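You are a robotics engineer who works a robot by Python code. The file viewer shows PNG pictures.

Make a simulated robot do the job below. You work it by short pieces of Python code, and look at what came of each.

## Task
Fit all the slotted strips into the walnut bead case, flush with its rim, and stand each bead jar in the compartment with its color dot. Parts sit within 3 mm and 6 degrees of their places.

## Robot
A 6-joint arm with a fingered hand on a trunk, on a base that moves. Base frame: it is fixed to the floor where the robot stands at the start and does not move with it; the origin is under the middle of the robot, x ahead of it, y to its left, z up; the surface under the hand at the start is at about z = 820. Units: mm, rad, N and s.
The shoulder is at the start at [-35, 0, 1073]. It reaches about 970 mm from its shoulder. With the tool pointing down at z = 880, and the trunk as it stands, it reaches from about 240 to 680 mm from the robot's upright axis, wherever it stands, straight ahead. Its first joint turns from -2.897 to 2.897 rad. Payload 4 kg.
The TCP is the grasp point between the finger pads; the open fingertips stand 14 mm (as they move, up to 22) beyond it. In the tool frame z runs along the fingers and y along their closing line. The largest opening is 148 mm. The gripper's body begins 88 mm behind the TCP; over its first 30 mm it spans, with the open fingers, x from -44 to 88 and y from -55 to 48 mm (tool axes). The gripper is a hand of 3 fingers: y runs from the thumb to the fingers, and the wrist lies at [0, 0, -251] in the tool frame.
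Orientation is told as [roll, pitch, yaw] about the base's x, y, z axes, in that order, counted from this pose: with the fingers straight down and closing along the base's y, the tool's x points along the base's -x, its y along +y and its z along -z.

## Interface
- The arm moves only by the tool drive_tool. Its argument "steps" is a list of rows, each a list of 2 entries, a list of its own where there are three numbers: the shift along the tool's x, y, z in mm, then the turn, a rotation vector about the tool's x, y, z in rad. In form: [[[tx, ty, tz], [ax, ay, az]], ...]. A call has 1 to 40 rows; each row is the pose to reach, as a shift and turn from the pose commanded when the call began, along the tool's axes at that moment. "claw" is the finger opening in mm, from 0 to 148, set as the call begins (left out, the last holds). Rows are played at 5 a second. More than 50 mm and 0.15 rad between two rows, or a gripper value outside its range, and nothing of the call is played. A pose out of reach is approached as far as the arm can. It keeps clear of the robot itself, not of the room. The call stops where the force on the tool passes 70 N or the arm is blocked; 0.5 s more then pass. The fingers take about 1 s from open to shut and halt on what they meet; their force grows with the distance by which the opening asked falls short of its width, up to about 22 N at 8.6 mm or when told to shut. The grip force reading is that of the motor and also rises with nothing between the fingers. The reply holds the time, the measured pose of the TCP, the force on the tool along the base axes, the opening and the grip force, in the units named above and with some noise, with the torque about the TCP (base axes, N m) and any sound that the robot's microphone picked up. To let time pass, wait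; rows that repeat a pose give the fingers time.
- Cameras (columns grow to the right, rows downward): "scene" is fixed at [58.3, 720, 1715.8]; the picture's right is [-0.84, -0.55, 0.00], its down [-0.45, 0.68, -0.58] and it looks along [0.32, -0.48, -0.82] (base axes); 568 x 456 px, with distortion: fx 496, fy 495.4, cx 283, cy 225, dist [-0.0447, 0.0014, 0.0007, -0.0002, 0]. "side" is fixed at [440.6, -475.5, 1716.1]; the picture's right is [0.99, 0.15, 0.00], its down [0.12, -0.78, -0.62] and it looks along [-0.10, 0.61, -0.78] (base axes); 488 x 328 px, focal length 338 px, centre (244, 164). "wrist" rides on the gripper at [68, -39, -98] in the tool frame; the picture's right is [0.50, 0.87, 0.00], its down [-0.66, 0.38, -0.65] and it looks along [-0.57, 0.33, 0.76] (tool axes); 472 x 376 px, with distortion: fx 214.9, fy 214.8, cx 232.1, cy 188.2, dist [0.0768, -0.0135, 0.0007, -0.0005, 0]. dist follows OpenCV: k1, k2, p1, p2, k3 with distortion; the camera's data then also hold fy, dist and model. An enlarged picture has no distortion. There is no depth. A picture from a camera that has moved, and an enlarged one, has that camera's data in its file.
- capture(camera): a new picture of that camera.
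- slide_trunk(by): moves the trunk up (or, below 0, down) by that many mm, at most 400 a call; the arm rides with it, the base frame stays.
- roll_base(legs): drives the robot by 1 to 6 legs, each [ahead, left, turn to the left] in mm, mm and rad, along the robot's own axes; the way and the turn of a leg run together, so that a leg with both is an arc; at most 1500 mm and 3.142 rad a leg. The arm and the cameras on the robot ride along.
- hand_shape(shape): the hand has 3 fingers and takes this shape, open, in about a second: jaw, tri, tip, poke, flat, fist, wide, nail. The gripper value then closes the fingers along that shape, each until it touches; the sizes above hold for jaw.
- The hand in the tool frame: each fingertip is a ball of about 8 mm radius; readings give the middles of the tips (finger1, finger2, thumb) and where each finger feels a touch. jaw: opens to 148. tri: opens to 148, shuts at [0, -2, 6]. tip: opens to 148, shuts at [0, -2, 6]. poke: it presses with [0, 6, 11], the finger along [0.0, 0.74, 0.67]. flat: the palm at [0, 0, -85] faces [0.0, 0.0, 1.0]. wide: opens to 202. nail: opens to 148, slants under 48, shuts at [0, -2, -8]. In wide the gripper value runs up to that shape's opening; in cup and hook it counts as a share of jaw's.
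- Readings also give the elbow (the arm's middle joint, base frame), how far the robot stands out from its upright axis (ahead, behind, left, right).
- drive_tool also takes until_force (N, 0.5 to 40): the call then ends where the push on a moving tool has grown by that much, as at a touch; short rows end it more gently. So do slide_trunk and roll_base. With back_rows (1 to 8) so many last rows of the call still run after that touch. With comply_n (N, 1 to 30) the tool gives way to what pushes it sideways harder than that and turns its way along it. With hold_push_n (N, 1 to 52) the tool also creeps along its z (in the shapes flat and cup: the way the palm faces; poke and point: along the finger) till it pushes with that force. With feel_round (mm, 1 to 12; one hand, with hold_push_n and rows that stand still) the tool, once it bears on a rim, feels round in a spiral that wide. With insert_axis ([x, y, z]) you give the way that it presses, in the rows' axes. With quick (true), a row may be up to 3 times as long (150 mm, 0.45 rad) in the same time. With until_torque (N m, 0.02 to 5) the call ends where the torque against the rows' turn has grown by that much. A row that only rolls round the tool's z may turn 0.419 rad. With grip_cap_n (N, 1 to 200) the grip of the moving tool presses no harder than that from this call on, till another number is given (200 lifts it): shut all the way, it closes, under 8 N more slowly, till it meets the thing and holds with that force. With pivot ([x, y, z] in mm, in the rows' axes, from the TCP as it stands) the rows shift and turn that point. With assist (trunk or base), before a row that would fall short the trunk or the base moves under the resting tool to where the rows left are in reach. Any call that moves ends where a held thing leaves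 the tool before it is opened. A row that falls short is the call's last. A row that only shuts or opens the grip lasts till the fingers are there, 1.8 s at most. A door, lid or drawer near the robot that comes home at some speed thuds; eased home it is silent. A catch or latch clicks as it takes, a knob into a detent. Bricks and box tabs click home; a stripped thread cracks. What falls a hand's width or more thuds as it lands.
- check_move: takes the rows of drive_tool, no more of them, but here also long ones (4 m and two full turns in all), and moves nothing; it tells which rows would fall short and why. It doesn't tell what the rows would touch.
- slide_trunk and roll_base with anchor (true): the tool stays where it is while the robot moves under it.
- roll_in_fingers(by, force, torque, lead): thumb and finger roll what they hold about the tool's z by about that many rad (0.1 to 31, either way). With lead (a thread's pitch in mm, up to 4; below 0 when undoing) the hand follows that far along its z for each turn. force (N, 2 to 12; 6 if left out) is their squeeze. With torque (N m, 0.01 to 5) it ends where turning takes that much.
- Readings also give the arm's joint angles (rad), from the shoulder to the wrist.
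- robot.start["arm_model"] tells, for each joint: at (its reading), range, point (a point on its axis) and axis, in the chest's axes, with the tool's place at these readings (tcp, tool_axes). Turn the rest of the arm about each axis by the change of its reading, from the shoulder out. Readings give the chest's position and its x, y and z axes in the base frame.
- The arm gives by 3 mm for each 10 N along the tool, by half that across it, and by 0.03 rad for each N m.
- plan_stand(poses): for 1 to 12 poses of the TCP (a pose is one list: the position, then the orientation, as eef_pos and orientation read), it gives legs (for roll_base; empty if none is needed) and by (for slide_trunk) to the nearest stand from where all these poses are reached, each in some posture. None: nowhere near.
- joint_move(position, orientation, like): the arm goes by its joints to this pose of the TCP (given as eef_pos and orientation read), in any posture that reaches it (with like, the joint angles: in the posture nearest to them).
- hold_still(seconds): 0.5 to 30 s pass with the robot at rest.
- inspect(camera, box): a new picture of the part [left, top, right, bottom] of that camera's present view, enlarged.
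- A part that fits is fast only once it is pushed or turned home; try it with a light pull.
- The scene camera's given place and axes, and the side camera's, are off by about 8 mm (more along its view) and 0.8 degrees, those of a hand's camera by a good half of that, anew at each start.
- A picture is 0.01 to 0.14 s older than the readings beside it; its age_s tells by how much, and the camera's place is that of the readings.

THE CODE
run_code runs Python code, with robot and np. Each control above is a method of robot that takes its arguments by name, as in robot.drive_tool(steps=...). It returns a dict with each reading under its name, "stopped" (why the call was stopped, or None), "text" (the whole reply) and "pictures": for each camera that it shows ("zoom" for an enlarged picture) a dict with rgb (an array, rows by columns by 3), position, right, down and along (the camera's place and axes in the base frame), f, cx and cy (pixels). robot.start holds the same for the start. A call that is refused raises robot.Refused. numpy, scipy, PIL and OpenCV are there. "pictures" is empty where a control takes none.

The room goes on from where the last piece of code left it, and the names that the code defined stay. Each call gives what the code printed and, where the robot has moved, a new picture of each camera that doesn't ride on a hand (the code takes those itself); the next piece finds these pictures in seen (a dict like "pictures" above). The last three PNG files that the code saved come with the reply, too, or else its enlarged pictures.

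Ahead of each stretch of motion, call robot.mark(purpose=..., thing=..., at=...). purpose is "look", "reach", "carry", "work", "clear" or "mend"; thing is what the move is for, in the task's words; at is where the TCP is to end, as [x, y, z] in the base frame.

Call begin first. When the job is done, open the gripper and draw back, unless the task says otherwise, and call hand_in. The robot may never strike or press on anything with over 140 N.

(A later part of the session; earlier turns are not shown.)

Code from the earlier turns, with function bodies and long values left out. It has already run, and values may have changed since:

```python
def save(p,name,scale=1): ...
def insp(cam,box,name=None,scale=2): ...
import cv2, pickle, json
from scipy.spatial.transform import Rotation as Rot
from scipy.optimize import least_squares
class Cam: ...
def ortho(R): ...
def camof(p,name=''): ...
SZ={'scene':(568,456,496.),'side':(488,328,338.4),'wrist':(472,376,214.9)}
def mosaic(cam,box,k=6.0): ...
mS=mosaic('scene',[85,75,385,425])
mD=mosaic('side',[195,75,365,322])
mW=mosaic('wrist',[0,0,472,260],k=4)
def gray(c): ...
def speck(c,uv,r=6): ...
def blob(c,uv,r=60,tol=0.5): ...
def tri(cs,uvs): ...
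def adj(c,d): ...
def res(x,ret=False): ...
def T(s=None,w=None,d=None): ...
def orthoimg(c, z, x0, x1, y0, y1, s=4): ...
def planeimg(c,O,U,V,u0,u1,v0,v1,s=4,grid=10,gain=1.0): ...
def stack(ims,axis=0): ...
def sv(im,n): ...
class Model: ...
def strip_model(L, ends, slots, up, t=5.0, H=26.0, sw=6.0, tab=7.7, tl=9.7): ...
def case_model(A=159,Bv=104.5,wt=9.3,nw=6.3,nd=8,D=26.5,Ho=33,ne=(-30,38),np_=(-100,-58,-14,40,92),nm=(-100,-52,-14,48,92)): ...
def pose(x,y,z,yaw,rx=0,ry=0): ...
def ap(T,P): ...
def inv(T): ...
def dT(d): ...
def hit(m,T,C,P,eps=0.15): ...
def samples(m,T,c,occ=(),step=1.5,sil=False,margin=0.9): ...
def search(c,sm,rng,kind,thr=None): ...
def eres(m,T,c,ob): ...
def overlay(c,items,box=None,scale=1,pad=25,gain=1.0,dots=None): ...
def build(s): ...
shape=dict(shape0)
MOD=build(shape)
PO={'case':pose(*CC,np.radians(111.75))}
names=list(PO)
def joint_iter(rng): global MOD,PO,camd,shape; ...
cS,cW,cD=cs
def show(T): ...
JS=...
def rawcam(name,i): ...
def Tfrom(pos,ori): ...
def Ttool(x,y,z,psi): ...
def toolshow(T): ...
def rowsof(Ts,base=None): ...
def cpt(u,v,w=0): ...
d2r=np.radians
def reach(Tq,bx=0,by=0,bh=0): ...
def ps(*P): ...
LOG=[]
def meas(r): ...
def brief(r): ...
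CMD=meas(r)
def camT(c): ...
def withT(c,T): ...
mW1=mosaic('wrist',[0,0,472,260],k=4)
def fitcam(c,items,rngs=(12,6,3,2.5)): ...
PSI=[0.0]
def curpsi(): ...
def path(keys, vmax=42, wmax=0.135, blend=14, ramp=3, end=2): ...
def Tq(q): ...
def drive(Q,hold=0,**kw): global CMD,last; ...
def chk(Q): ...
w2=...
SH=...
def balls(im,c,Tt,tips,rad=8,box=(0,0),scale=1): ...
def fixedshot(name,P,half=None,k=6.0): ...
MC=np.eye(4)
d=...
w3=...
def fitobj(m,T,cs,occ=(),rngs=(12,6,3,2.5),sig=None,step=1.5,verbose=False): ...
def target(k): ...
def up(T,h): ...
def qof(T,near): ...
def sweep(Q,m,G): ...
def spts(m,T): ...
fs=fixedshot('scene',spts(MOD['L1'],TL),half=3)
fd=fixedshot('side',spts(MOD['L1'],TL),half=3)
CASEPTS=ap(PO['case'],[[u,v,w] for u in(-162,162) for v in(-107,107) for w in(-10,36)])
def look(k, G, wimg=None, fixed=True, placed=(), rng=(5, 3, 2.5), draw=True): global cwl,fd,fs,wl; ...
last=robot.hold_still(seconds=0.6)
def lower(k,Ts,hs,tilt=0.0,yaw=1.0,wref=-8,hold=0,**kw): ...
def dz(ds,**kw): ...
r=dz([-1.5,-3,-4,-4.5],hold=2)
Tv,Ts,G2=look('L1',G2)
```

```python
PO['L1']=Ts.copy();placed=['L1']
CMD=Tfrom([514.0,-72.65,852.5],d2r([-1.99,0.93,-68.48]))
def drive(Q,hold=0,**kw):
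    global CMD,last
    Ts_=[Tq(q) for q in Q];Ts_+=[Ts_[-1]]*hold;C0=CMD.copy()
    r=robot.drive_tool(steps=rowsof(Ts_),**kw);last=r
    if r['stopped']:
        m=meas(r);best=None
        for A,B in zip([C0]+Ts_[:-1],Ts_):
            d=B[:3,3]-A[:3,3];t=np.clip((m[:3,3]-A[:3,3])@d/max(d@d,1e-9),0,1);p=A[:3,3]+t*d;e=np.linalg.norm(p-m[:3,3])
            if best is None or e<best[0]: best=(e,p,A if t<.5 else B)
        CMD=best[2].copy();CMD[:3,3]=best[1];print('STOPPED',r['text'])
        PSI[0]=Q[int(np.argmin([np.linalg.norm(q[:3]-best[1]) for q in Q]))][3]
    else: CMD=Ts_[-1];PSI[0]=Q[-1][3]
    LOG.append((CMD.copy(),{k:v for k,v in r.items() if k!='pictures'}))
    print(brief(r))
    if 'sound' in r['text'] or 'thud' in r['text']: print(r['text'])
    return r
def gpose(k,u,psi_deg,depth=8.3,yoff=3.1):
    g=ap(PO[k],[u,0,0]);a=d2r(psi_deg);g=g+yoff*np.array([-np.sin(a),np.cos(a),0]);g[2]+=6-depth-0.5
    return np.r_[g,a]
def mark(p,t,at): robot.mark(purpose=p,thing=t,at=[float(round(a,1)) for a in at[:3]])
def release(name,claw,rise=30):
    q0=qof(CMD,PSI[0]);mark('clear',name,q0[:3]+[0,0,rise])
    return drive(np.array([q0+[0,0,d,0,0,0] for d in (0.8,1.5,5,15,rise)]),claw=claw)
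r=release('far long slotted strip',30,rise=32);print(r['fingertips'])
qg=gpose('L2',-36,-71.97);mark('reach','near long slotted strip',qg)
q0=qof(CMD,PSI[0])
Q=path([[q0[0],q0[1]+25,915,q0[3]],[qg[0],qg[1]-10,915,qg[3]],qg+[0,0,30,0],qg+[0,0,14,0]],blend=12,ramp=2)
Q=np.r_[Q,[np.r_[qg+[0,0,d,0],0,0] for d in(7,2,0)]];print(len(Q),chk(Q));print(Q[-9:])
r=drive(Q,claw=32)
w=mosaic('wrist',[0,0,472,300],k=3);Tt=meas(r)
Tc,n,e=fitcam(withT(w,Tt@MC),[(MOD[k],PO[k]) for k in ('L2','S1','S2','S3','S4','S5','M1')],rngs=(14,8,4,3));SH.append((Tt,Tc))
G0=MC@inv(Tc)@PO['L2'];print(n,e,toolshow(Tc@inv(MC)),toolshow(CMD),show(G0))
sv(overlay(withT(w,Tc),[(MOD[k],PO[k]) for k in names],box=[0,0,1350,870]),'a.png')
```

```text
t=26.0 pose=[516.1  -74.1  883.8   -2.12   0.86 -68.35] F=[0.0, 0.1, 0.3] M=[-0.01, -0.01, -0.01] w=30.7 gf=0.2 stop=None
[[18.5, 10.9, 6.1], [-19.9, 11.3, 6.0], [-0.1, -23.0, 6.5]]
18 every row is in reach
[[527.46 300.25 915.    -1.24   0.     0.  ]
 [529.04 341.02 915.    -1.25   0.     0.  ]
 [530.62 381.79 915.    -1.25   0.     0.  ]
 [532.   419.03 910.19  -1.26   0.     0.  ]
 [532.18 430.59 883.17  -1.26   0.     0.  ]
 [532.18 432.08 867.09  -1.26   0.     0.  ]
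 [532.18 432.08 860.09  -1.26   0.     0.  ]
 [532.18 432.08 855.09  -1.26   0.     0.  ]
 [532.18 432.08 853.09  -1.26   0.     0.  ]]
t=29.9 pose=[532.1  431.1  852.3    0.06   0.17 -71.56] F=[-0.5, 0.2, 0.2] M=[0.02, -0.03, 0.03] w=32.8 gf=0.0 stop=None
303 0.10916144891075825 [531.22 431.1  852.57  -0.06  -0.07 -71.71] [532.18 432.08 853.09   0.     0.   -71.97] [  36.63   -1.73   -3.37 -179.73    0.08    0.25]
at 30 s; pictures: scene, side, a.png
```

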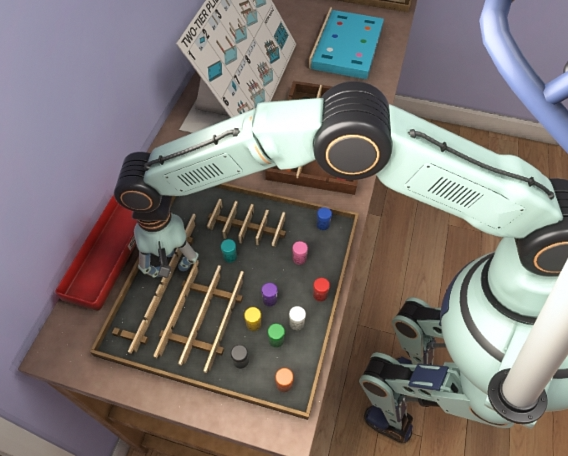

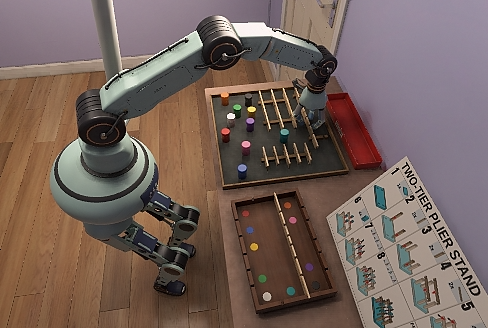

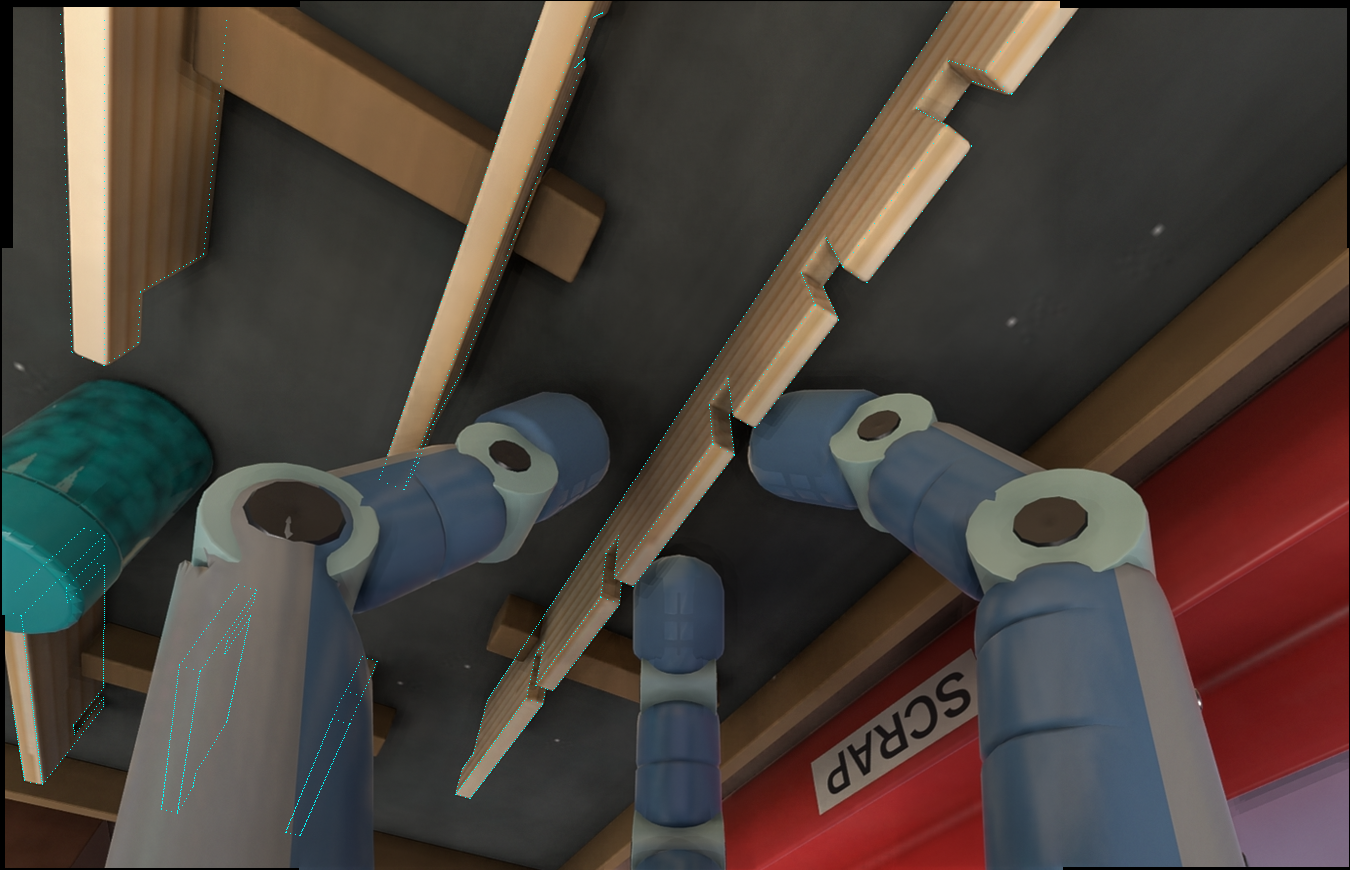

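```python
def close(G0,ywant=-3.1):
    dy=np.clip(G0[1,3]-ywant,-3,3);q=qof(CMD@dT([0,dy,0,0,0,0]),PSI[0])
    r=drive(np.array([q]),hold=2,claw=0);print(r['fingertips']);G=G0.copy();G[1,3]-=dy;return G
def inhand(k,G,rng=(8,4,3,2.5)):
    w=mosaic('wrist',[60,0,420,300],k=3)
    G,i=fitobj(MOD[k],G,[withT(w,MC)],rngs=rng,sig=np.array([2,2,2,.02,.02,.02]));print('in hand',show(G),i);return G,w
def carry(k,G,name,psi_deg,h=33,via=None,zc=922):
    qh=qof(up(target(k),h)@inv(G),d2r(psi_deg));q0=qof(CMD,PSI[0]);mark('carry',name,qh[:3]-[0,0,h])
    keys=[q0+[0,0,22,0,0,0],np.r_[q0[:2],zc-12,q0[3:]]]
    d=qh-q0;a=q0+0.12*d;a[2]=zc;a[3]=q0[3]+0.08*d[3];keys.append(a)
    if via is not None: keys.append(np.r_[via,zc,(q0[3:]+qh[3:])/2])
    b=q0+0.95*d;b[2]=zc-4;b[3:]=qh[3:];keys+=[b,qh+[0,0,10,0,0,0]]
    Q=path(keys,blend=10,ramp=3);Q=np.r_[Q,[qh+[0,0,4,0,0,0],qh]]
    return Q
G=close(G0);G,w=inhand('L2',G)
Q=carry('L2',G,'near long slotted strip',-68);print(len(Q),chk(Q),sweep(Q,MOD['L2'],G));print(Q[:7])
```

```text
t=31.0 pose=[533.7  432.8  852.2    0.06   0.17 -71.56] F=[0.6, -0.3, -0.5] M=[-0.05, 0.04, 0.03] w=5.4 gf=0.0 stop=None
[[9.6, 6.1, 6.2], [-9.6, 5.7, 7.1], [0.0, -11.7, 5.9]]
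in hand [  36.69   -2.11   -2.92 -177.37   -0.06    0.3 ] [(270, 0.09)]
19 every row is in reach (95, array([843, 870, 890, 897, 897, 897, 897, 896, 896, 896, 895, 895, 895, 894, 892, 881, 874, 868, 864]))
[[533.48 432.5  866.82  -1.26   0.     0.  ]
 [533.45 432.26 894.08  -1.26   0.     0.  ]
 [529.75 407.7  914.61  -1.25   0.     0.  ]
 [523.71 367.59 921.29  -1.25   0.01   0.  ]
 [517.58 326.91 921.63  -1.24   0.01   0.  ]
 [511.44 286.18 921.26  -1.24   0.01   0.  ]
 [505.31 245.44 920.89  -1.23   0.02   0.  ]]
at 31 s; pictures: scene, side, 350_zoom.png, 351_zoom.png, 352_zoom.png
```

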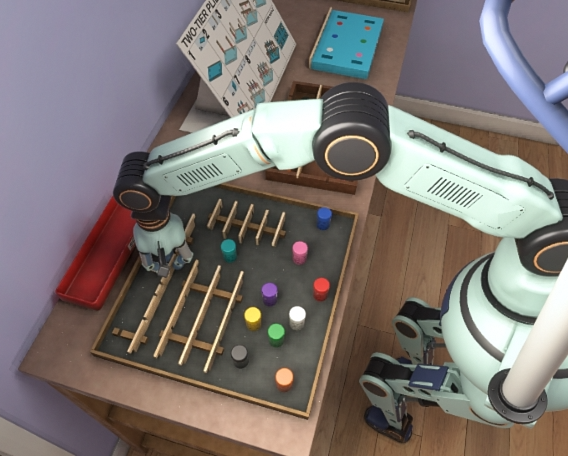

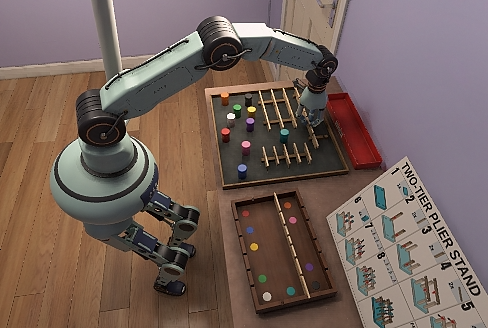

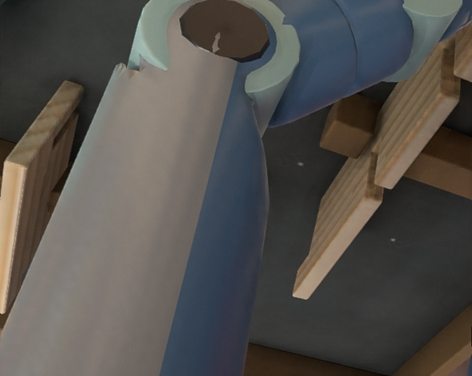

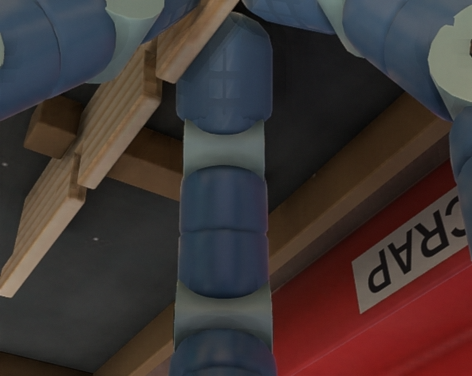

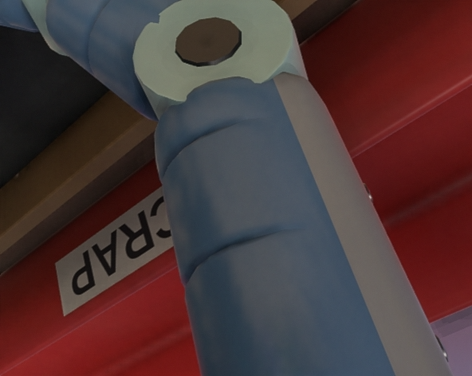

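```python
def carry(k,G,name,psi_deg,h=33,via=None,zc=922):
    qh=qof(up(target(k),h)@inv(G),d2r(psi_deg));q0=qof(CMD,PSI[0]);mark('carry',name,qh[:3]-[0,0,h])
    global_CMD=CMD.copy();lift=[q0+[0,0,d,0,0,0] for d in(4,13)]
    keys=[np.r_[q0[:2],zc-14,q0[3:]]]
    d=qh-q0;a=q0+0.12*d;a[2]=zc;a[3]=q0[3]+0.08*d[3];keys.append(a)
    if via is not None: keys.append(np.r_[via,zc,(q0[3:]+qh[3:])/2])
    b=q0+0.95*d;b[2]=zc-4;b[3:]=qh[3:];keys+=[b,qh+[0,0,12,0,0,0]]
    CMD[2,3]+=13;Q=path(keys,blend=10,ramp=2);CMD[2,3]-=13
    return np.r_[lift,Q,[qh+[0,0,4,0,0,0],qh]]
mark('reach','near long slotted strip',CMD[:3,3])
last=robot.hold_still(seconds=0.5);print(brief(last),last['fingertips'])
G,w=inhand('L2',G)
Q=carry('L2',G,'near long slotted strip',-68);print(len(Q),chk(Q),sweep(Q,MOD['L2'],G))
if last['gripper_force']>15:
    r=drive(Q)
    Tv,Ts,G=look('L2',G,placed=placed,rng=(8,4,3,2.5))
```

```text
t=31.5 pose=[533.5  432.7  851.9   -0.06   0.17 -71.56] F=[-1.4, 0.0, -0.1] M=[-0.02, 0.02, -0.02] w=3.9 gf=22.1 stop=None [[5.0, 3.4, 5.4], [-5.7, 4.6, 5.0], [0.0, -11.1, 7.1]]
in hand [ 36.36  -2.81  -3.64 179.97  -0.3    0.32] [(272, 0.1)]
20 every row is in reach (96, array([833, 842, 862, 888, 896, 898, 897, 897, 897, 897, 896, 896, 896, 895, 895, 895, 885, 876, 868, 864]))
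t=35.8 pose=[ 455.   -104.6   887.1    -0.34    0.23  -67.67] F=[0.4, 0.3, 0.5] M=[0.01, 0.0, -0.02] w=3.1 gf=21.9 stop=None
cam fit 676 0.28 tool by vision [ 455.1  -102.4   887.27   -0.44    0.05  -67.76] cmd [ 453.24 -102.43  886.92   -0.02    0.3   -67.92]
wrist only  err [-0.54 -2.25 33.13 -0.73  0.95  0.04] [(291, 0.08)] G [ 36.48  -2.23  -3.56 178.83  -1.     0.44]
fixed only  err [-1.07 -2.   32.78 -0.64  1.03  0.04] [(400, 0.14), (205, 0.15)]
all cameras err [-0.42 -1.93 33.93 -0.82  0.89  0.06] [(287, 0.23), (406, 0.26), (204, 0.41)]
ends [-0.53 -2.22 36.39] [-0.56 -1.87 31.47]
at 36 s; pictures: scene, side, a.png, b.png
```

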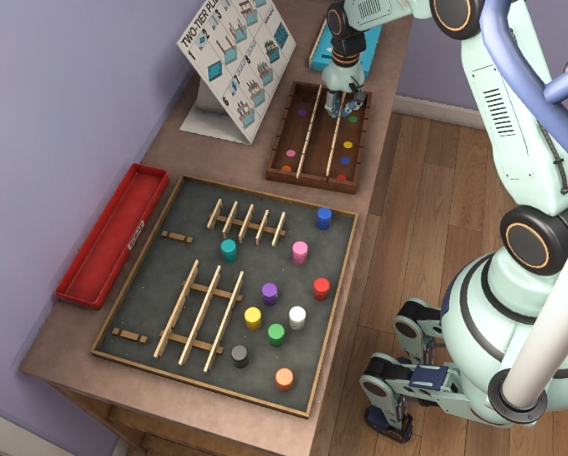

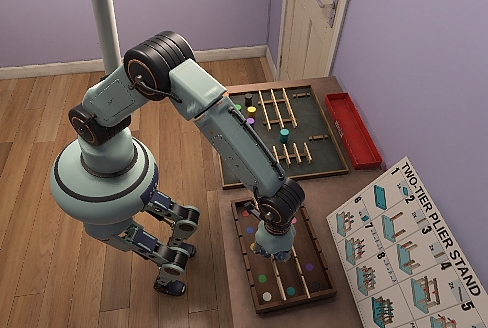

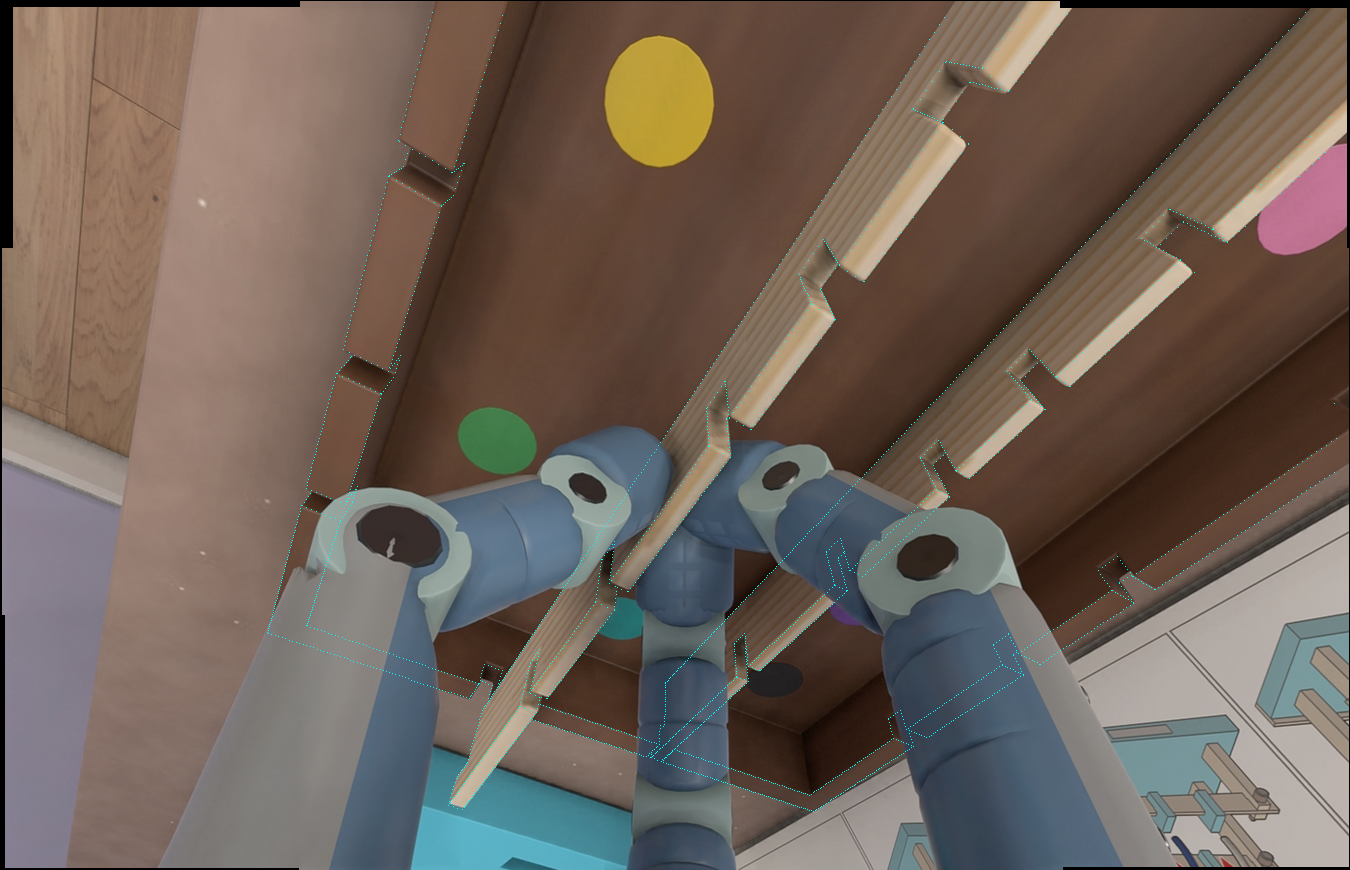

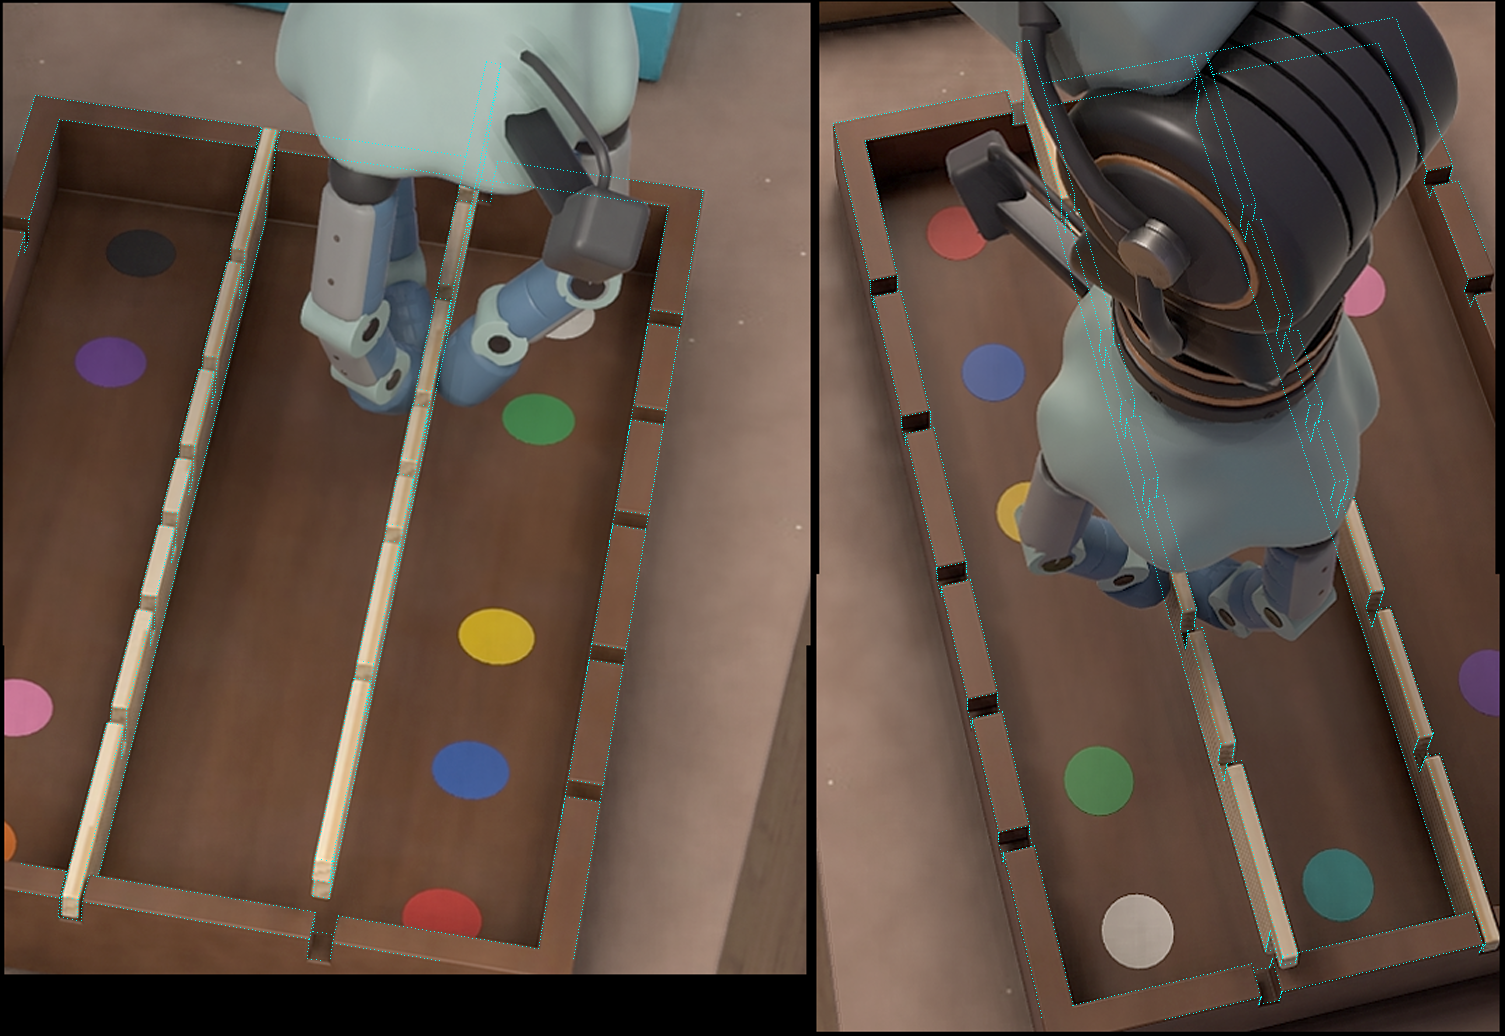

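```python
_sm=strip_model
def strip_model_r(L,ends,slots,up,b=0.7,**kw):
    m=_sm(L,ends,slots,up,**kw);t=kw['t'];P=m.P;n=len(P);N=[]
    for i in range(n):
        d=P[(i+1)%n]-P[i];d=d/np.linalg.norm(d);N.append(np.array([-d[1],d[0]]))
    Pi=np.array([P[i]-b*(N[i-1]+N[i]) for i in range(n)]);E=[];h=t/2-b;N3=[np.array([a[0],0,a[1]]) for a in N]
    for i in range(n):
        p,q=Pi[i],Pi[(i+1)%n]
        for sg in(-1,1): E.append((np.array([p[0],sg*h,p[1]]),np.array([q[0],sg*h,q[1]]),N3[i],np.array([0,sg,0.])))
        d0=P[i]-P[i-1];d1=P[(i+1)%n]-P[i]
        if d0[0]*d1[1]-d0[1]*d1[0]<0: E.append((np.array([p[0],-h,p[1]]),np.array([p[0],h,p[1]]),N3[i-1],N3[i]))
    m.E=E;m.rad=b;m.B=m.B.copy();m.B[:,0]+=b*0.3;m.B[:,1]-=b*0.3;return m
def build(s):
    global strip_model
    strip_model=lambda *a,**k:strip_model_r(*a,b=s['b'],**k)
    try: return _build(s)
    finally: strip_model=_sm
if '_build' not in globals():
    def _build(s):
        kw=dict(t=s['t'],H=s['H'],sw=s['sw'],tab=s['tab'],tl=s['tl'])
        np_=(s['f0'],s['p0'],s['f1'],s['p1'],s['f2']);nm=(s['f0'],s['m0'],s['f1'],s['m1'],s['f2'])
        M={'case':case_model(s['A'],s['Bv'],s['wt'],s['nw'],nd=s['nd'],ne=(s['e0'],s['e1']),np_=np_,nm=nm)}
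        LA=2*(s['A']-s['gap']);hb=s['Bv']-s['gap']
        M['L1']=strip_model(LA,(1,1),[-x for x in nm+(s['c0'],)],True,**kw)
        M['L2']=strip_model(LA,(1,1),list(np_+(s['c0'],)),True,**kw)
        for k,sg in(('M1',1),('M2',-1),('M3',1)): M[k]=strip_model(2*hb,(1,1),[sg*s['e0'],sg*s['e1']],False,**kw)
        Lp=hb-s['e1']+s['ov'];Lm=hb+s['e0']+s['ov'];Lc=s['e1']-s['e0']+2*s['ov']
        M['S1']=strip_model(Lp,(0,1),[-Lp/2+s['ov']],False,**kw);M['S4']=strip_model(Lp,(1,0),[Lp/2-s['ov']],False,**kw)
        M['S5']=strip_model(Lm,(0,1),[-Lm/2+s['ov']],False,**kw);M['S2']=strip_model(Lm,(1,0),[Lm/2-s['ov']],False,**kw)
        M['S3']=strip_model(Lc,(0,0),[-Lc/2+s['ov'],Lc/2-s['ov']],False,**kw)
        return M
def epts(m,T,c,ei,s):
    if not hasattr(m,'O'):
        m.A=np.array([e[0] for e in m.E]);m.Bq=np.array([e[1] for e in m.E]);m.O=np.array([e[2]+e[3] for e in m.E])
    A=m.A[ei];D=m.Bq[ei]-A;P=A+D*s[:,None];b=getattr(m,'rad',0)
    if b:
        v=P-ap(inv(T),c.pos);n=np.cross(D,v);n/=np.linalg.norm(n,axis=1)[:,None]+1e-12;n*=np.sign((n*m.O[ei]).sum(1))[:,None];P=P+b*n
    return ap(T,P),D@T[:3,:3].T,m.O[ei]@T[:3,:3].T
def eres(m,T,c,ob):
    if len(ob['ei'])==0: return np.zeros(0)
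    return ((ob['q']-c.proj(epts(m,T,c,ob['ei'],ob['s'])[0]))*ob['n']).sum(1)
def samples(m,T,c,occ=(),step=1.5,sil=False,margin=0.7):
    cl=ap(inv(T),c.pos);EI=[];S=[];SIL=[];sil=sil or m.kind=='strip'
    for i,(p,q,n1,n2) in enumerate(m.E):
        mid=(p+q)/2;f1=n1@(cl-mid)>0;f2=n2@(cl-mid)>0
        if not(f1 or f2):continue
        if sil and f1 and f2: continue
        L=np.linalg.norm(q-p);k=max(2,int((L-2*margin)/step))
        s=np.linspace(margin/L,1-margin/L,k);EI+=[i]*k;S+=list(s);SIL+=[f1!=f2]*k
    EI=np.array(EI);S=np.array(S);SIL=np.array(SIL)
    P,D,O=epts(m,T,c,EI,S);D/=np.linalg.norm(D,axis=1)[:,None]
    ok=((P-c.pos)@c.R[2]>15)
    if m.kind=='strip':
        v=P-c.pos;v/=np.linalg.norm(v,axis=1)[:,None];n3=np.cross(D,v);n3/=np.linalg.norm(n3,axis=1)[:,None]+1e-9;n3*=np.sign((n3*O).sum(1))[:,None]
        ok&=~hit(m,T,c.pos,P+0.6*n3+v*60)
    else: ok&=~hit(m,T,c.pos,P)
    for mm,TT in occ:
        if mm is not m: ok&=~hit(mm,TT,c.pos,P+((P-c.pos)/np.linalg.norm(P-c.pos,axis=1)[:,None]*150 if (m.kind=='strip' and mm.kind=='strip') else 0))
    uv=c.proj(P);t=c.proj(P+0.1*D)-uv;tl=np.linalg.norm(t,axis=1);t/=tl[:,None];n=np.c_[-t[:,1],t[:,0]]
    o=c.proj(P+0.1*O)-uv;n*=np.sign((o*n).sum(1)+1e-12)[:,None]
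    h,w=c.img.shape[:2];ok&=(uv[:,0]>12)&(uv[:,0]<w-12)&(uv[:,1]>12)&(uv[:,1]<h-12)
    return dict(ei=EI[ok],s=S[ok],uv=uv[ok],n=n[ok],sil=SIL[ok],P=P[ok])
# global adjustment over several views
shape.update(t=4.95,b=0.7,nd=8.4,H=27.6,sw=6.1,tab=8.8);shape0=dict(shape);sk=list(shape);MOD=build(shape)
PR={k:PO[k].copy() for k in names if k!='L1'};PR['L1']=pose(556.01,477.61,855.9,d2r(108.04))
PV={'case':PO['case'].copy(),'L1p':PO['L1'].copy(),'L2h':Ts.copy(),**{k:PR[k] for k in names[1:]}}
PM={k:k[:2] if k!='case' else k for k in PV}
CV={'S':camT(cS),'D':camT(cD),'w0':camT(cW),'w1':SH[1][1],'w2':SH[2][1],'wl':camT(cwl)}
VIEWS=[(mS,'S',names),(mD,'D',names),(mW,'w0',names[1:]),(mW1,'w1',names[1:]),(w2,'w2',names[1:6]),(fs,'S',['case','L1p','L2h']),(fd,'D',['case','L1p','L2h']),(wl,'wl',['case','L1p','L2h'])]
def ba(rng):
    global shape,MOD
    OB={}
    for vi,(c,ck,ks) in enumerate(VIEWS):
        cc=withT(c,CV[ck]);occ=[(MOD[PM[k]],PV[k]) for k in ks]
        for k in ks: OB[vi,k]=search(cc,samples(MOD[PM[k]],PV[k],cc,occ=occ,step=2.0),rng,MOD[PM[k]].kind)
    cks=list(CV);pks=list(PV);o1=6*len(cks);o2=o1+6*len(pks);cache={}
    def f(x,ret=False):
        C={k:CV[k]@dT(x[6*i:6*i+6]) for i,k in enumerate(cks)};P={k:PV[k]@dT(x[o1+6*i:o1+6*i+6]) for i,k in enumerate(pks)}
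        key=tuple(x[o2:]);sh=dict(zip(sk,key))
        if key not in cache: cache[key]=build(sh)
        M=cache[key]
        R={(vi,k):eres(M[PM[k]],P[k],withT(VIEWS[vi][0],C[VIEWS[vi][1]]),ob) for (vi,k),ob in OB.items()}
        if ret: return C,P,sh,M,R
        r=[v/(0.7 if VIEWS[vi][1] in 'SD' else 1.0) for (vi,k),v in R.items()]
        r.append((x[o2:]-np.array([shape0[k] for k in sk]))/0.7)
        zs=np.array([P[k][2,3] for k in names[1:]]);r.append((zs-855.9)/0.05);r.append(np.array([P[k][2,0] for k in names])/0.0002);r.append([P['case'][2,1]/0.0002])
        for k in('L1','M3','S5'): r.append((P[k][:2,3]-PR[k][:2,3])/0.05)
        return np.concatenate(r)
    x=np.r_[np.zeros(o2),[shape[k] for k in sk]];st=np.r_[np.tile([.01]*3+[2e-5]*3,len(cks)+len(pks)),[.01]*len(sk)]
    for it in range(4):
        r=f(x)
        if it==0: J=np.stack([(f(x+np.eye(len(x))[j]*st[j])-r)/st[j] for j in range(len(x))],1)
        ne=sum(len(o['ei']) for o in OB.values());w=np.ones(len(r));w[:ne]=1/(1+(r[:ne]/(rng*0.3))**2)
        x=x-np.linalg.solve(J.T@(J*w[:,None])+1e-6*np.eye(len(x)),J.T@(w*r))
    C,P,shape,MOD,R=f(x,True);CV.update(C);PV.update(P);return R
for rng in(4,3,2.5):
    R=ba(rng);print([round(float(np.median(np.abs(np.concatenate([v for (vi,k),v in R.items() if vi==j])))),3) for j in range(len(VIEWS))])
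print({k:round(float(v),2) for k,v in shape.items()})
print(show(PV['case']),show(PO['case']))
Pc=PO['case'];PO['case']=PV['case']
for k in('L1p','L2h'): print(k,show(inv(target(k[:2]))@PV[k]))
print(show(inv(camT(cS))@CV['S']),show(inv(camT(cD))@CV['D']))
sv(np.zeros((8,8,3),np.uint8),'a.png')
```

```text
[0.125, 0.111, 0.102, 0.1, 0.079, 0.193, 0.311, 0.152]
[0.116, 0.104, 0.08, 0.079, 0.075, 0.182, 0.298, 0.156]
[0.114, 0.104, 0.078, 0.077, 0.071, 0.165, 0.29, 0.149]
{'A': 159.34, 'Bv': 104.44, 'wt': 9.56, 'nw': 6.2, 't': 4.86, 'H': 27.8, 'sw': 5.92, 'tab': 8.96, 'tl': 9.91, 'gap': 0.34, 'ov': 8.9, 'e0': -29.93, 'e1': 37.91, 'f0': -99.75, 'f1': -14.0, 'f2': 91.73, 'p0': -57.87, 'p1': 39.82, 'm0': -51.93, 'm1': 47.83, 'c0': 13.93, 'b': 0.65, 'nd': 8.67}
[472.17 -55.61 857.68  -0.    -0.   111.75] [472.18 -55.75 857.74  -0.     0.   111.76]
L1p [ 0.3   0.06  0.45  0.73  0.01 -0.02]
L2h [-1.01 -1.88 33.   -1.37  0.86  0.06]
[-0.26 -0.33  0.17 -0.02  0.01 -0.01] [-0.1  -0.2   0.4  -0.01  0.01  0.01]
at 36 s; pictures: a.png
```

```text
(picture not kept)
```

```python
for k in names[3:]: PO[k]=PV[k].copy()
PO['L1']=PV['L1p'].copy();Ts=PV['L2h'].copy();G=MC@inv(CV['wl'])@Ts
def rawcam(name,i=None): return withT(camof(robot.start['pictures'][name]),CV['S' if name=='scene' else 'D'])
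def fixedshot(name,P,half=None,k=6.0):
    raw=rawcam(name);uv=raw.proj(np.atleast_2d(P));W,H,_=SZ[name];m=half or 8
    box=[max(0,uv[:,0].min()-m),max(0,uv[:,1].min()-m),min(W,uv[:,0].max()+m),min(H,uv[:,1].max()+m)]
    for a,b,L in((0,2,W/k),(1,3,H/k)):
        if box[b]-box[a]<L: c=(box[a]+box[b])/2;box[a]=max(0,c-L/2);box[b]=box[a]+L
    return withT(mosaic(name,box,k),CV['S' if name=='scene' else 'D'])
def blank(): sv(np.zeros((4,4,3),np.uint8),'a.png')
def look(k,G,draw=1,rng=(8,4,3,2.5),update=True):
    # joint fit: wrist camera, held strip, placed strips; case and fixed cameras held
    global fs,fd,wl,cwl
    Tt=meas(last);wl=mosaic('wrist',[0,0,472,300],k=3)
    G,i0=fitobj(MOD[k],G,[withT(wl,MC)],rngs=rng,sig=np.array([2,2,2,.02,.02,.02]))
    Tc=Tt@MC;st=[(MOD['case'],PO['case'])]+[(MOD[j],PO[j]) for j in placed]
    for rg in(16,10,5,3):
        cc=withT(wl,Tc);occ=st+[(MOD[k],Tc@inv(MC)@G)]
        OB=[search(cc,samples(m,T,cc,occ=occ,step=2),rg,m.kind) for m,T in st]
        f=lambda x:np.concatenate([eres(m,T,withT(wl,Tc@dT(x)),o) for (m,T),o in zip(st,OB)])
        s=least_squares(f,np.zeros(6),loss='cauchy',f_scale=rg*0.25,x_scale=[1,1,1,.003,.003,.003]);Tc=Tc@dT(s.x)
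    Ts=Tc@inv(MC)@G;print('wrist only err',show(inv(target(k))@Ts),i0,len(s.fun),np.median(np.abs(s.fun)).round(2))
    fs=fixedshot('scene',CASEPTS,half=2);fd=fixedshot('side',CASEPTS,half=2)
    ks=[k]+list(placed);P={j:PO[j].copy() for j in placed};P[k]=Ts;P['case']=PO['case'].copy();P0={j:P[j].copy() for j in P};ks.append('case')
    for rg in(4,3,2.5):
        cs=[withT(wl,Tc),fs,fd];occ=[(MOD[j],P[j]) for j in ks]
        OB={(i,j):search(c,samples(MOD[j],P[j],c,occ=occ,step=1.5),rg,MOD[j].kind) for i,c in enumerate(cs) for j in ks}
        def f(x,ret=False):
            c3=[withT(wl,Tc@dT(x[:6])),fs,fd];PP={j:P[j]@dT(x[6+6*n:12+6*n]) for n,j in enumerate(ks)}
            R={key:eres(MOD[key[1]],PP[key[1]],c3[key[0]],o) for key,o in OB.items()}
            if ret: return PP,R
            r=[v/(1.0 if key[0]==0 else 0.7) for key,v in R.items()]
            for j in ks:
                D=inv(P0[j])@PP[j];d=np.r_[D[:3,3],Rot.from_matrix(D[:3,:3]).as_rotvec()]
                r.append(d/([.3,.3,.02,1e-4,1e-4,.002] if j=='case' else [1,1,1,.02,.01,.01]))
            return np.concatenate(r)
        x=np.zeros(6+6*len(ks));stp=np.tile([.01]*3+[2e-5]*3,len(ks)+1);ne=sum(len(o['ei']) for o in OB.values())
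        for it in range(4):
            r=f(x)
            if it==0: J=np.stack([(f(x+np.eye(len(x))[j]*stp[j])-r)/stp[j] for j in range(len(x))],1)
            w=np.ones(len(r));w[:ne]=1/(1+(r[:ne]/(rg*0.3))**2);x=x-np.linalg.solve(J.T@(J*w[:,None])+1e-6*np.eye(len(x)),J.T@(w*r))
        P,R=f(x,True);Tc=Tc@dT(x[:6])
    print('case moved',show(inv(PO['case'])@P['case']))
    if update:
        for j in ks[1:]: PO[j]=P[j]
    Ts=P[k];cwl=withT(wl,Tc);Tv=Tc@inv(MC);SH.append((Tt,Tc));E=inv(target(k))@Ts;L=MOD[k].L/2
    for j in placed: print('  ',j,show(inv(target(j))@P[j]))
    print('tool by vision',toolshow(Tv),'cmd',toolshow(CMD),'G',show(inv(Tv)@Ts))
    print(k,'err',show(E),[(len(R[i,k]),round(float(np.median(np.abs(R[i,k]))),2) if len(R[i,k]) else None) for i in range(3)],'ends',(ap(E,[-L,0,-8])-[-L,0,-8]).round(2),(ap(E,[L,0,-8])-[L,0,-8]).round(2))
    its=[(MOD[j],P[j]) for j in ks]
    if draw==0: blank()
    if draw>=1: sv(overlay(cwl,its,box=[150,0,1200,820],gain=1.3),'a.png')
    if draw>=2: sv(stack([overlay(fs,its,box=[0,0,2000,2000],scale=1.2,gain=1.3),overlay(fd,its,box=[0,0,2000,2000],scale=1.0,gain=1.3)],1),'b.png')
    return Tv,Ts,inv(Tv)@Ts
mark('carry','near long slotted strip',CMD[:3,3]-[0,0,33])
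r=lower('L2',Ts,[32.5,31,29,26,22,18,15,13],tilt=1,until_force=6)
Tv,Ts,G=look('L2',G)
```

```text
t=37.8 pose=[ 451.4  -103.2   866.     -1.55    0.97  -67.72] F=[-0.5, 0.4, -0.5] M=[0.02, 0.04, -0.04] w=3.1 gf=22.4 stop=None
wrist only err [ 0.31  0.28 14.04 -0.06 -1.66 -0.  ] [(262, 0.07)] 455 0.2
case moved [ 0.04  0.04 -0.   -0.    0.    0.02]
   L1 [ 0.35  0.11  0.34  0.69  0.01 -0.03]
tool by vision [ 452.12 -102.09  866.25   -1.37    0.84  -67.78] cmd [ 450.97 -102.19  866.36   -1.39    1.17  -68.01] G [ 36.14  -2.34  -4.99 178.56   0.92   0.39]
L2 err [ 0.29  0.41 14.15 -0.06 -1.75  0.03] [(261, 0.14), (364, 0.08), (230, 0.14)] ends [0.61 0.31 9.3 ] [ 0.46  0.49 19.  ]
at 38 s; pictures: scene, side, a.png
```

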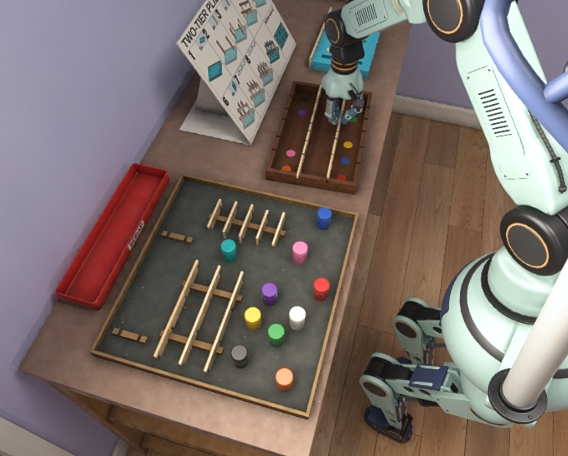

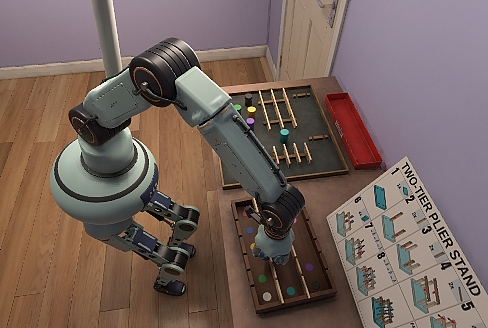

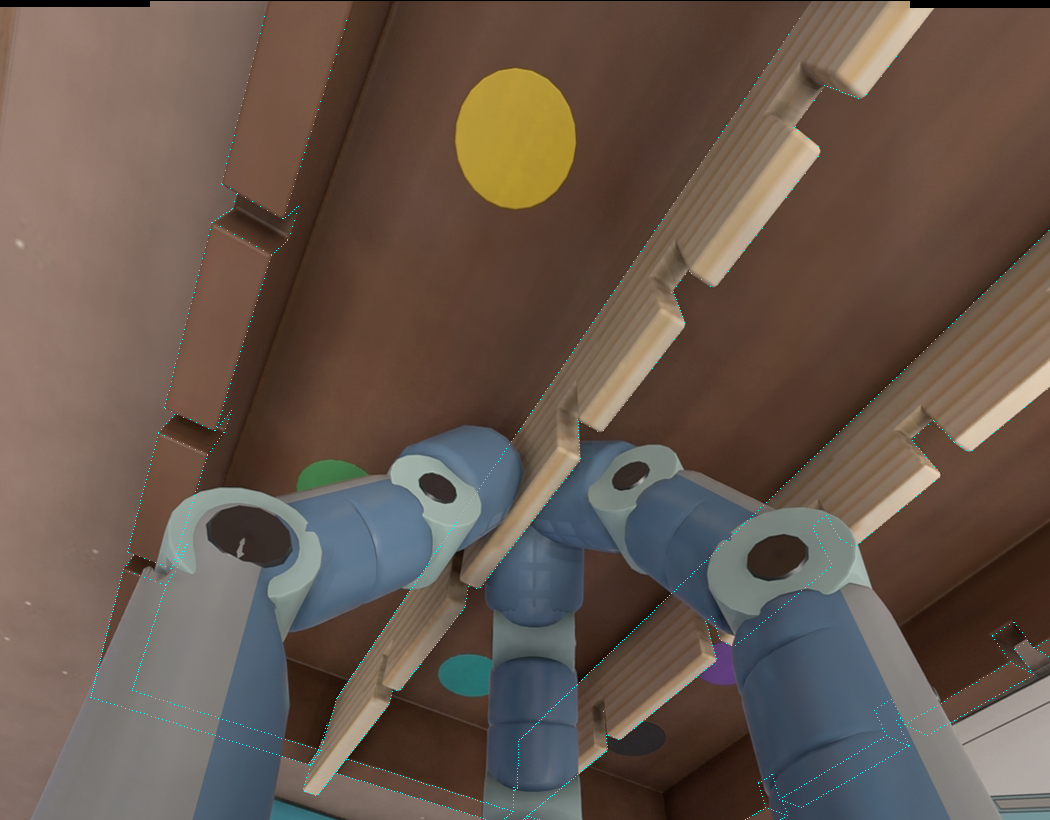

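```python
def nudge(k,Ts,steps,**kw):
    # steps: (du,dv,dw,roll,pitch,yaw in deg) in the target's axes, turning about the strip's middle
    Tg=target(k);c=ap(inv(Tg)@Ts,[0,0,-8]);q=[]
    for s in steps:
        s=np.r_[s,np.zeros(6-len(s))];D=np.eye(4);D[:3,:3]=Rot.from_rotvec(d2r(s[3:])).as_matrix();D[:3,3]=c-D[:3,:3]@c+s[:3]
        q.append(qof(Tg@D@inv(Tg)@CMD,PSI[0]))
    return drive(np.array(q),**kw)
r=nudge('L2',Ts,[(-0.9,-0.3,0),(-0.9,-0.35,-0.5,0,0.3),(-0.9,-0.35,-1.5,0,0.7),(-0.85,-0.35,-3,0,1.1)])
Tv,Ts,G=look('L2',G,draw=0)
```

```text
t=38.9 pose=[ 451.8  -103.9   865.1    -1.26    0.11  -67.72] F=[-0.7, 0.5, 0.4] M=[0.0, -0.02, -0.01] w=3.1 gf=22.1 stop=None
wrist only err [-0.25  0.11 10.43 -0.11  0.92  0.29] [(258, 0.08)] 454 0.18
case moved [-0.  0. -0. -0.  0.  0.]
   L1 [ 0.32  0.1   0.4   0.67  0.03 -0.03]
tool by vision [ 452.85 -102.83  864.36   -1.26    0.09  -67.75] cmd [ 451.59 -102.79  864.05   -1.4     0.07  -68.01] G [ 36.51  -2.45  -3.83 178.68  -0.91   0.17]
L2 err [-0.23  0.17 10.63 -0.06  0.82  0.32] [(258, 0.12), (362, 0.07), (236, 0.07)] ends [-0.32 -0.72 12.91] [-0.36  1.04  8.35]
at 39 s; pictures: scene, side
```

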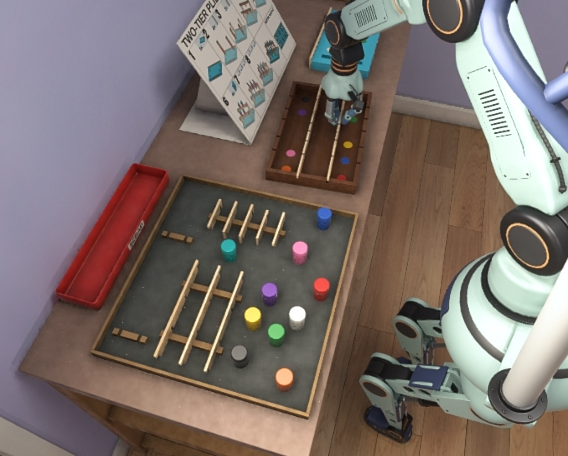

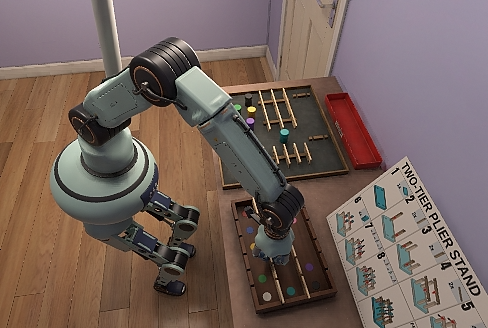

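```python
r=nudge('L2',Ts,[(0,-0.1,0.3,0,-0.5,-0.2),(0.05,-0.15,0,0,-0.75,-0.3),(0.05,-0.15,-1.5,0,-0.75,-0.3),(0.05,-0.15,-3.5,0,-0.75,-0.3),(0.05,-0.15,-5.5,0,-0.75,-0.3)])
Tv,Ts,G=look('L2',G,draw=0)
```

```text
t=40.1 pose=[ 452.8  -104.3   859.     -1.38    0.52  -68.12] F=[-0.3, -0.5, -0.2] M=[0.0, 0.02, 0.02] w=3.1 gf=22.2 stop=None
wrist only err [-0.26 -0.06  5.39  0.09 -0.07 -0.14] [(257, 0.07)] 399 0.2
case moved [ 0.   -0.01 -0.   -0.    0.   -0.  ]
   L1 [ 0.32  0.11  0.34  0.64 -0.02 -0.03]
tool by vision [ 452.73 -102.78  858.56   -1.36    0.52  -68.23] cmd [ 451.55 -102.81  858.08   -1.39    0.82  -68.31] G [ 36.4   -2.47  -4.1  178.76  -0.45   0.12]
L2 err [-0.26 -0.02  5.38  0.13 -0.07 -0.11] [(252, 0.09), (335, 0.06), (226, 0.09)] ends [-0.25  0.31  5.18] [-0.26 -0.32  5.58]
at 40 s; pictures: scene, side
```

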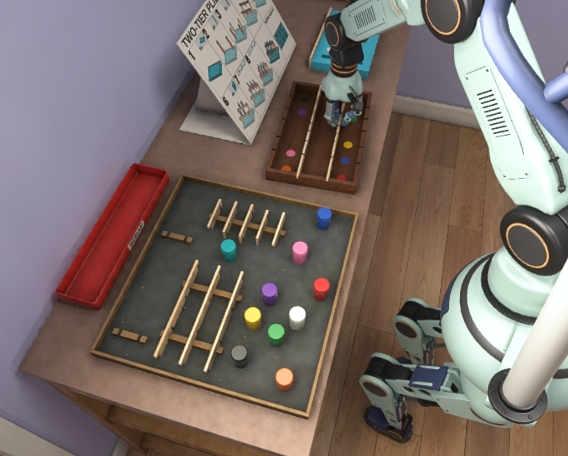

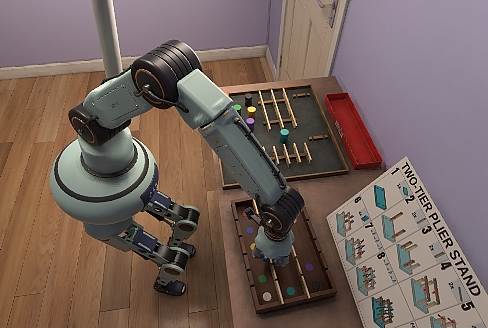

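```python
mark('work','near long slotted strip',CMD[:3,3]-[0,0,5.4])
r=nudge('L2',Ts,[(0,0,-2,0,0,0.05),(0,0,-4,0,0,0.08),(0,0,-5.5,0,0,0.08),(0,0,-6.5,0,0,0.08)],hold=1)
Tv,Ts,G=look('L2',G,draw=0)
for c,uvs in((w3,((586,486),(398,535))),(w2,((511,456),(300,512))),(mW,((243,428),(180,668)))):
    ct=withT(c,MC);print([ (ct.pos+(d:=ct.ray(np.array(uv,float)))*(8.5-ct.pos[0])/d[0]).round(1) for uv in uvs])
# jar circles
def jarfit(p0,cs,z0=872.5):
    x=np.r_[p0,z0,15.3]
    for rg in(8,4,3):
        OB=[]
        for c in cs:
            a=np.arctan2(*(x[:2]-c.pos[:2])[::-1]);th=a+np.linspace(-1.45,1.45,40)
            P=np.c_[x[0]+x[3]*np.cos(th),x[1]+x[3]*np.sin(th),np.full(40,x[2])];uv=c.proj(P);cen=c.proj(x[:3])
            t=np.gradient(uv,axis=0);n=np.c_[-t[:,1],t[:,0]];n/=np.linalg.norm(n,axis=1)[:,None];n*=np.sign(((uv-cen)*n).sum(1))[:,None]
            h,w=c.img.shape[:2]
            if uv.min()<12 or uv[:,0].max()>w-12 or uv[:,1].max()>h-12: continue
            withT(c,camT(c));ts=np.arange(-rg,rg+.01,.25);Qp=(uv[:,None]+ts[None,:,None]*n[:,None]).astype(np.float32)
            pr=cv2.remap(c.fi,Qp[...,0],Qp[...,1],cv2.INTER_LINEAR);g=np.linalg.norm(np.gradient(pr,axis=1),axis=2)*np.exp(-.5*(ts/rg)**2)
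            OB.append((c,th,uv+ts[g.argmax(1)][:,None]*n,n))
        def f(y): return np.concatenate([((q-c.proj(np.c_[y[0]+y[3]*np.cos(th),y[1]+y[3]*np.sin(th),np.full(40,y[2])]))*n).sum(1) for c,th,q,n in OB]+[[(y[2]-z0)/1.0,(y[3]-15.3)/0.5]])
        s=least_squares(f,x,loss='cauchy',f_scale=0.6);x=s.x
    return x,len(OB),np.median(np.abs(s.fun))
cS=withT(mS,CV['S']);cD=withT(mD,CV['D']);cW=withT(mW,CV['w0']);cW1=withT(mW1,CV['w1'])
JAR={}
for k,(s_,d_) in JS.items():
    p0=cS.onz(np.array(s_,float),872.5)[:2];x,n,e=jarfit(p0,[cS,cW,cW1]+([cD] if d_ else []));JAR[k]=x;print(k,x,n,round(e,2))
```

```text
t=41.2 pose=[ 453.5  -104.6   853.9    -1.32    0.4   -68.12] F=[-0.7, 0.5, 3.1] M=[-0.01, -0.02, 0.03] w=3.4 gf=22.4 stop=None
wrist only err [-0.59 -0.28  0.17  0.18  0.05 -0.04] [(249, 0.08)] 400 0.23
case moved [-0. -0.  0. -0. -0. -0.]
   L1 [ 0.3   0.12  0.36  0.61 -0.01 -0.02]
tool by vision [ 453.17 -103.07  853.22   -1.29    0.43  -68.24] cmd [ 451.6  -102.79  851.58   -1.39    0.82  -68.23] G [ 36.52  -2.54  -4.33 178.9   -0.45   0.03]
L2 err [-0.57 -0.26  0.22  0.2   0.02 -0.03] [(248, 0.08), (329, 0.06), (215, 0.11)] ends [-0.58 -0.14  0.27] [-0.58 -0.32  0.17]
[array([  8.5, -21.5, -14.8]), array([  8.5, -43.3, -39.9])]
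[array([  8.5, -33.6, -15.4]), array([  8.5, -53.4, -41.9])]
[array([  8.5, -77.7, -17.9]), array([  8.5, -66.1, -48.3])]
blue [331.93 167.52 873.37  14.16] 2 0.41
pink [328.05 268.17 872.82  14.82] 3 0.22
teal [450.18 344.69 872.87  14.84] 4 0.22
red [248.88 315.1  872.71  14.83] 2 0.21
purple [325.52 379.5  872.7   14.76] 4 0.24
yellow [321.96 438.63 872.55  14.91] 3 0.18
white [254.67 391.25 872.8   14.81] 3 0.24
green [267.85 441.26 872.67  14.81] 4 0.19
black [299.22 510.35 873.2   13.49] 3 0.27
orange [209.73 501.29 872.66  14.86] 3 0.26
at 41 s; pictures: scene, side
```

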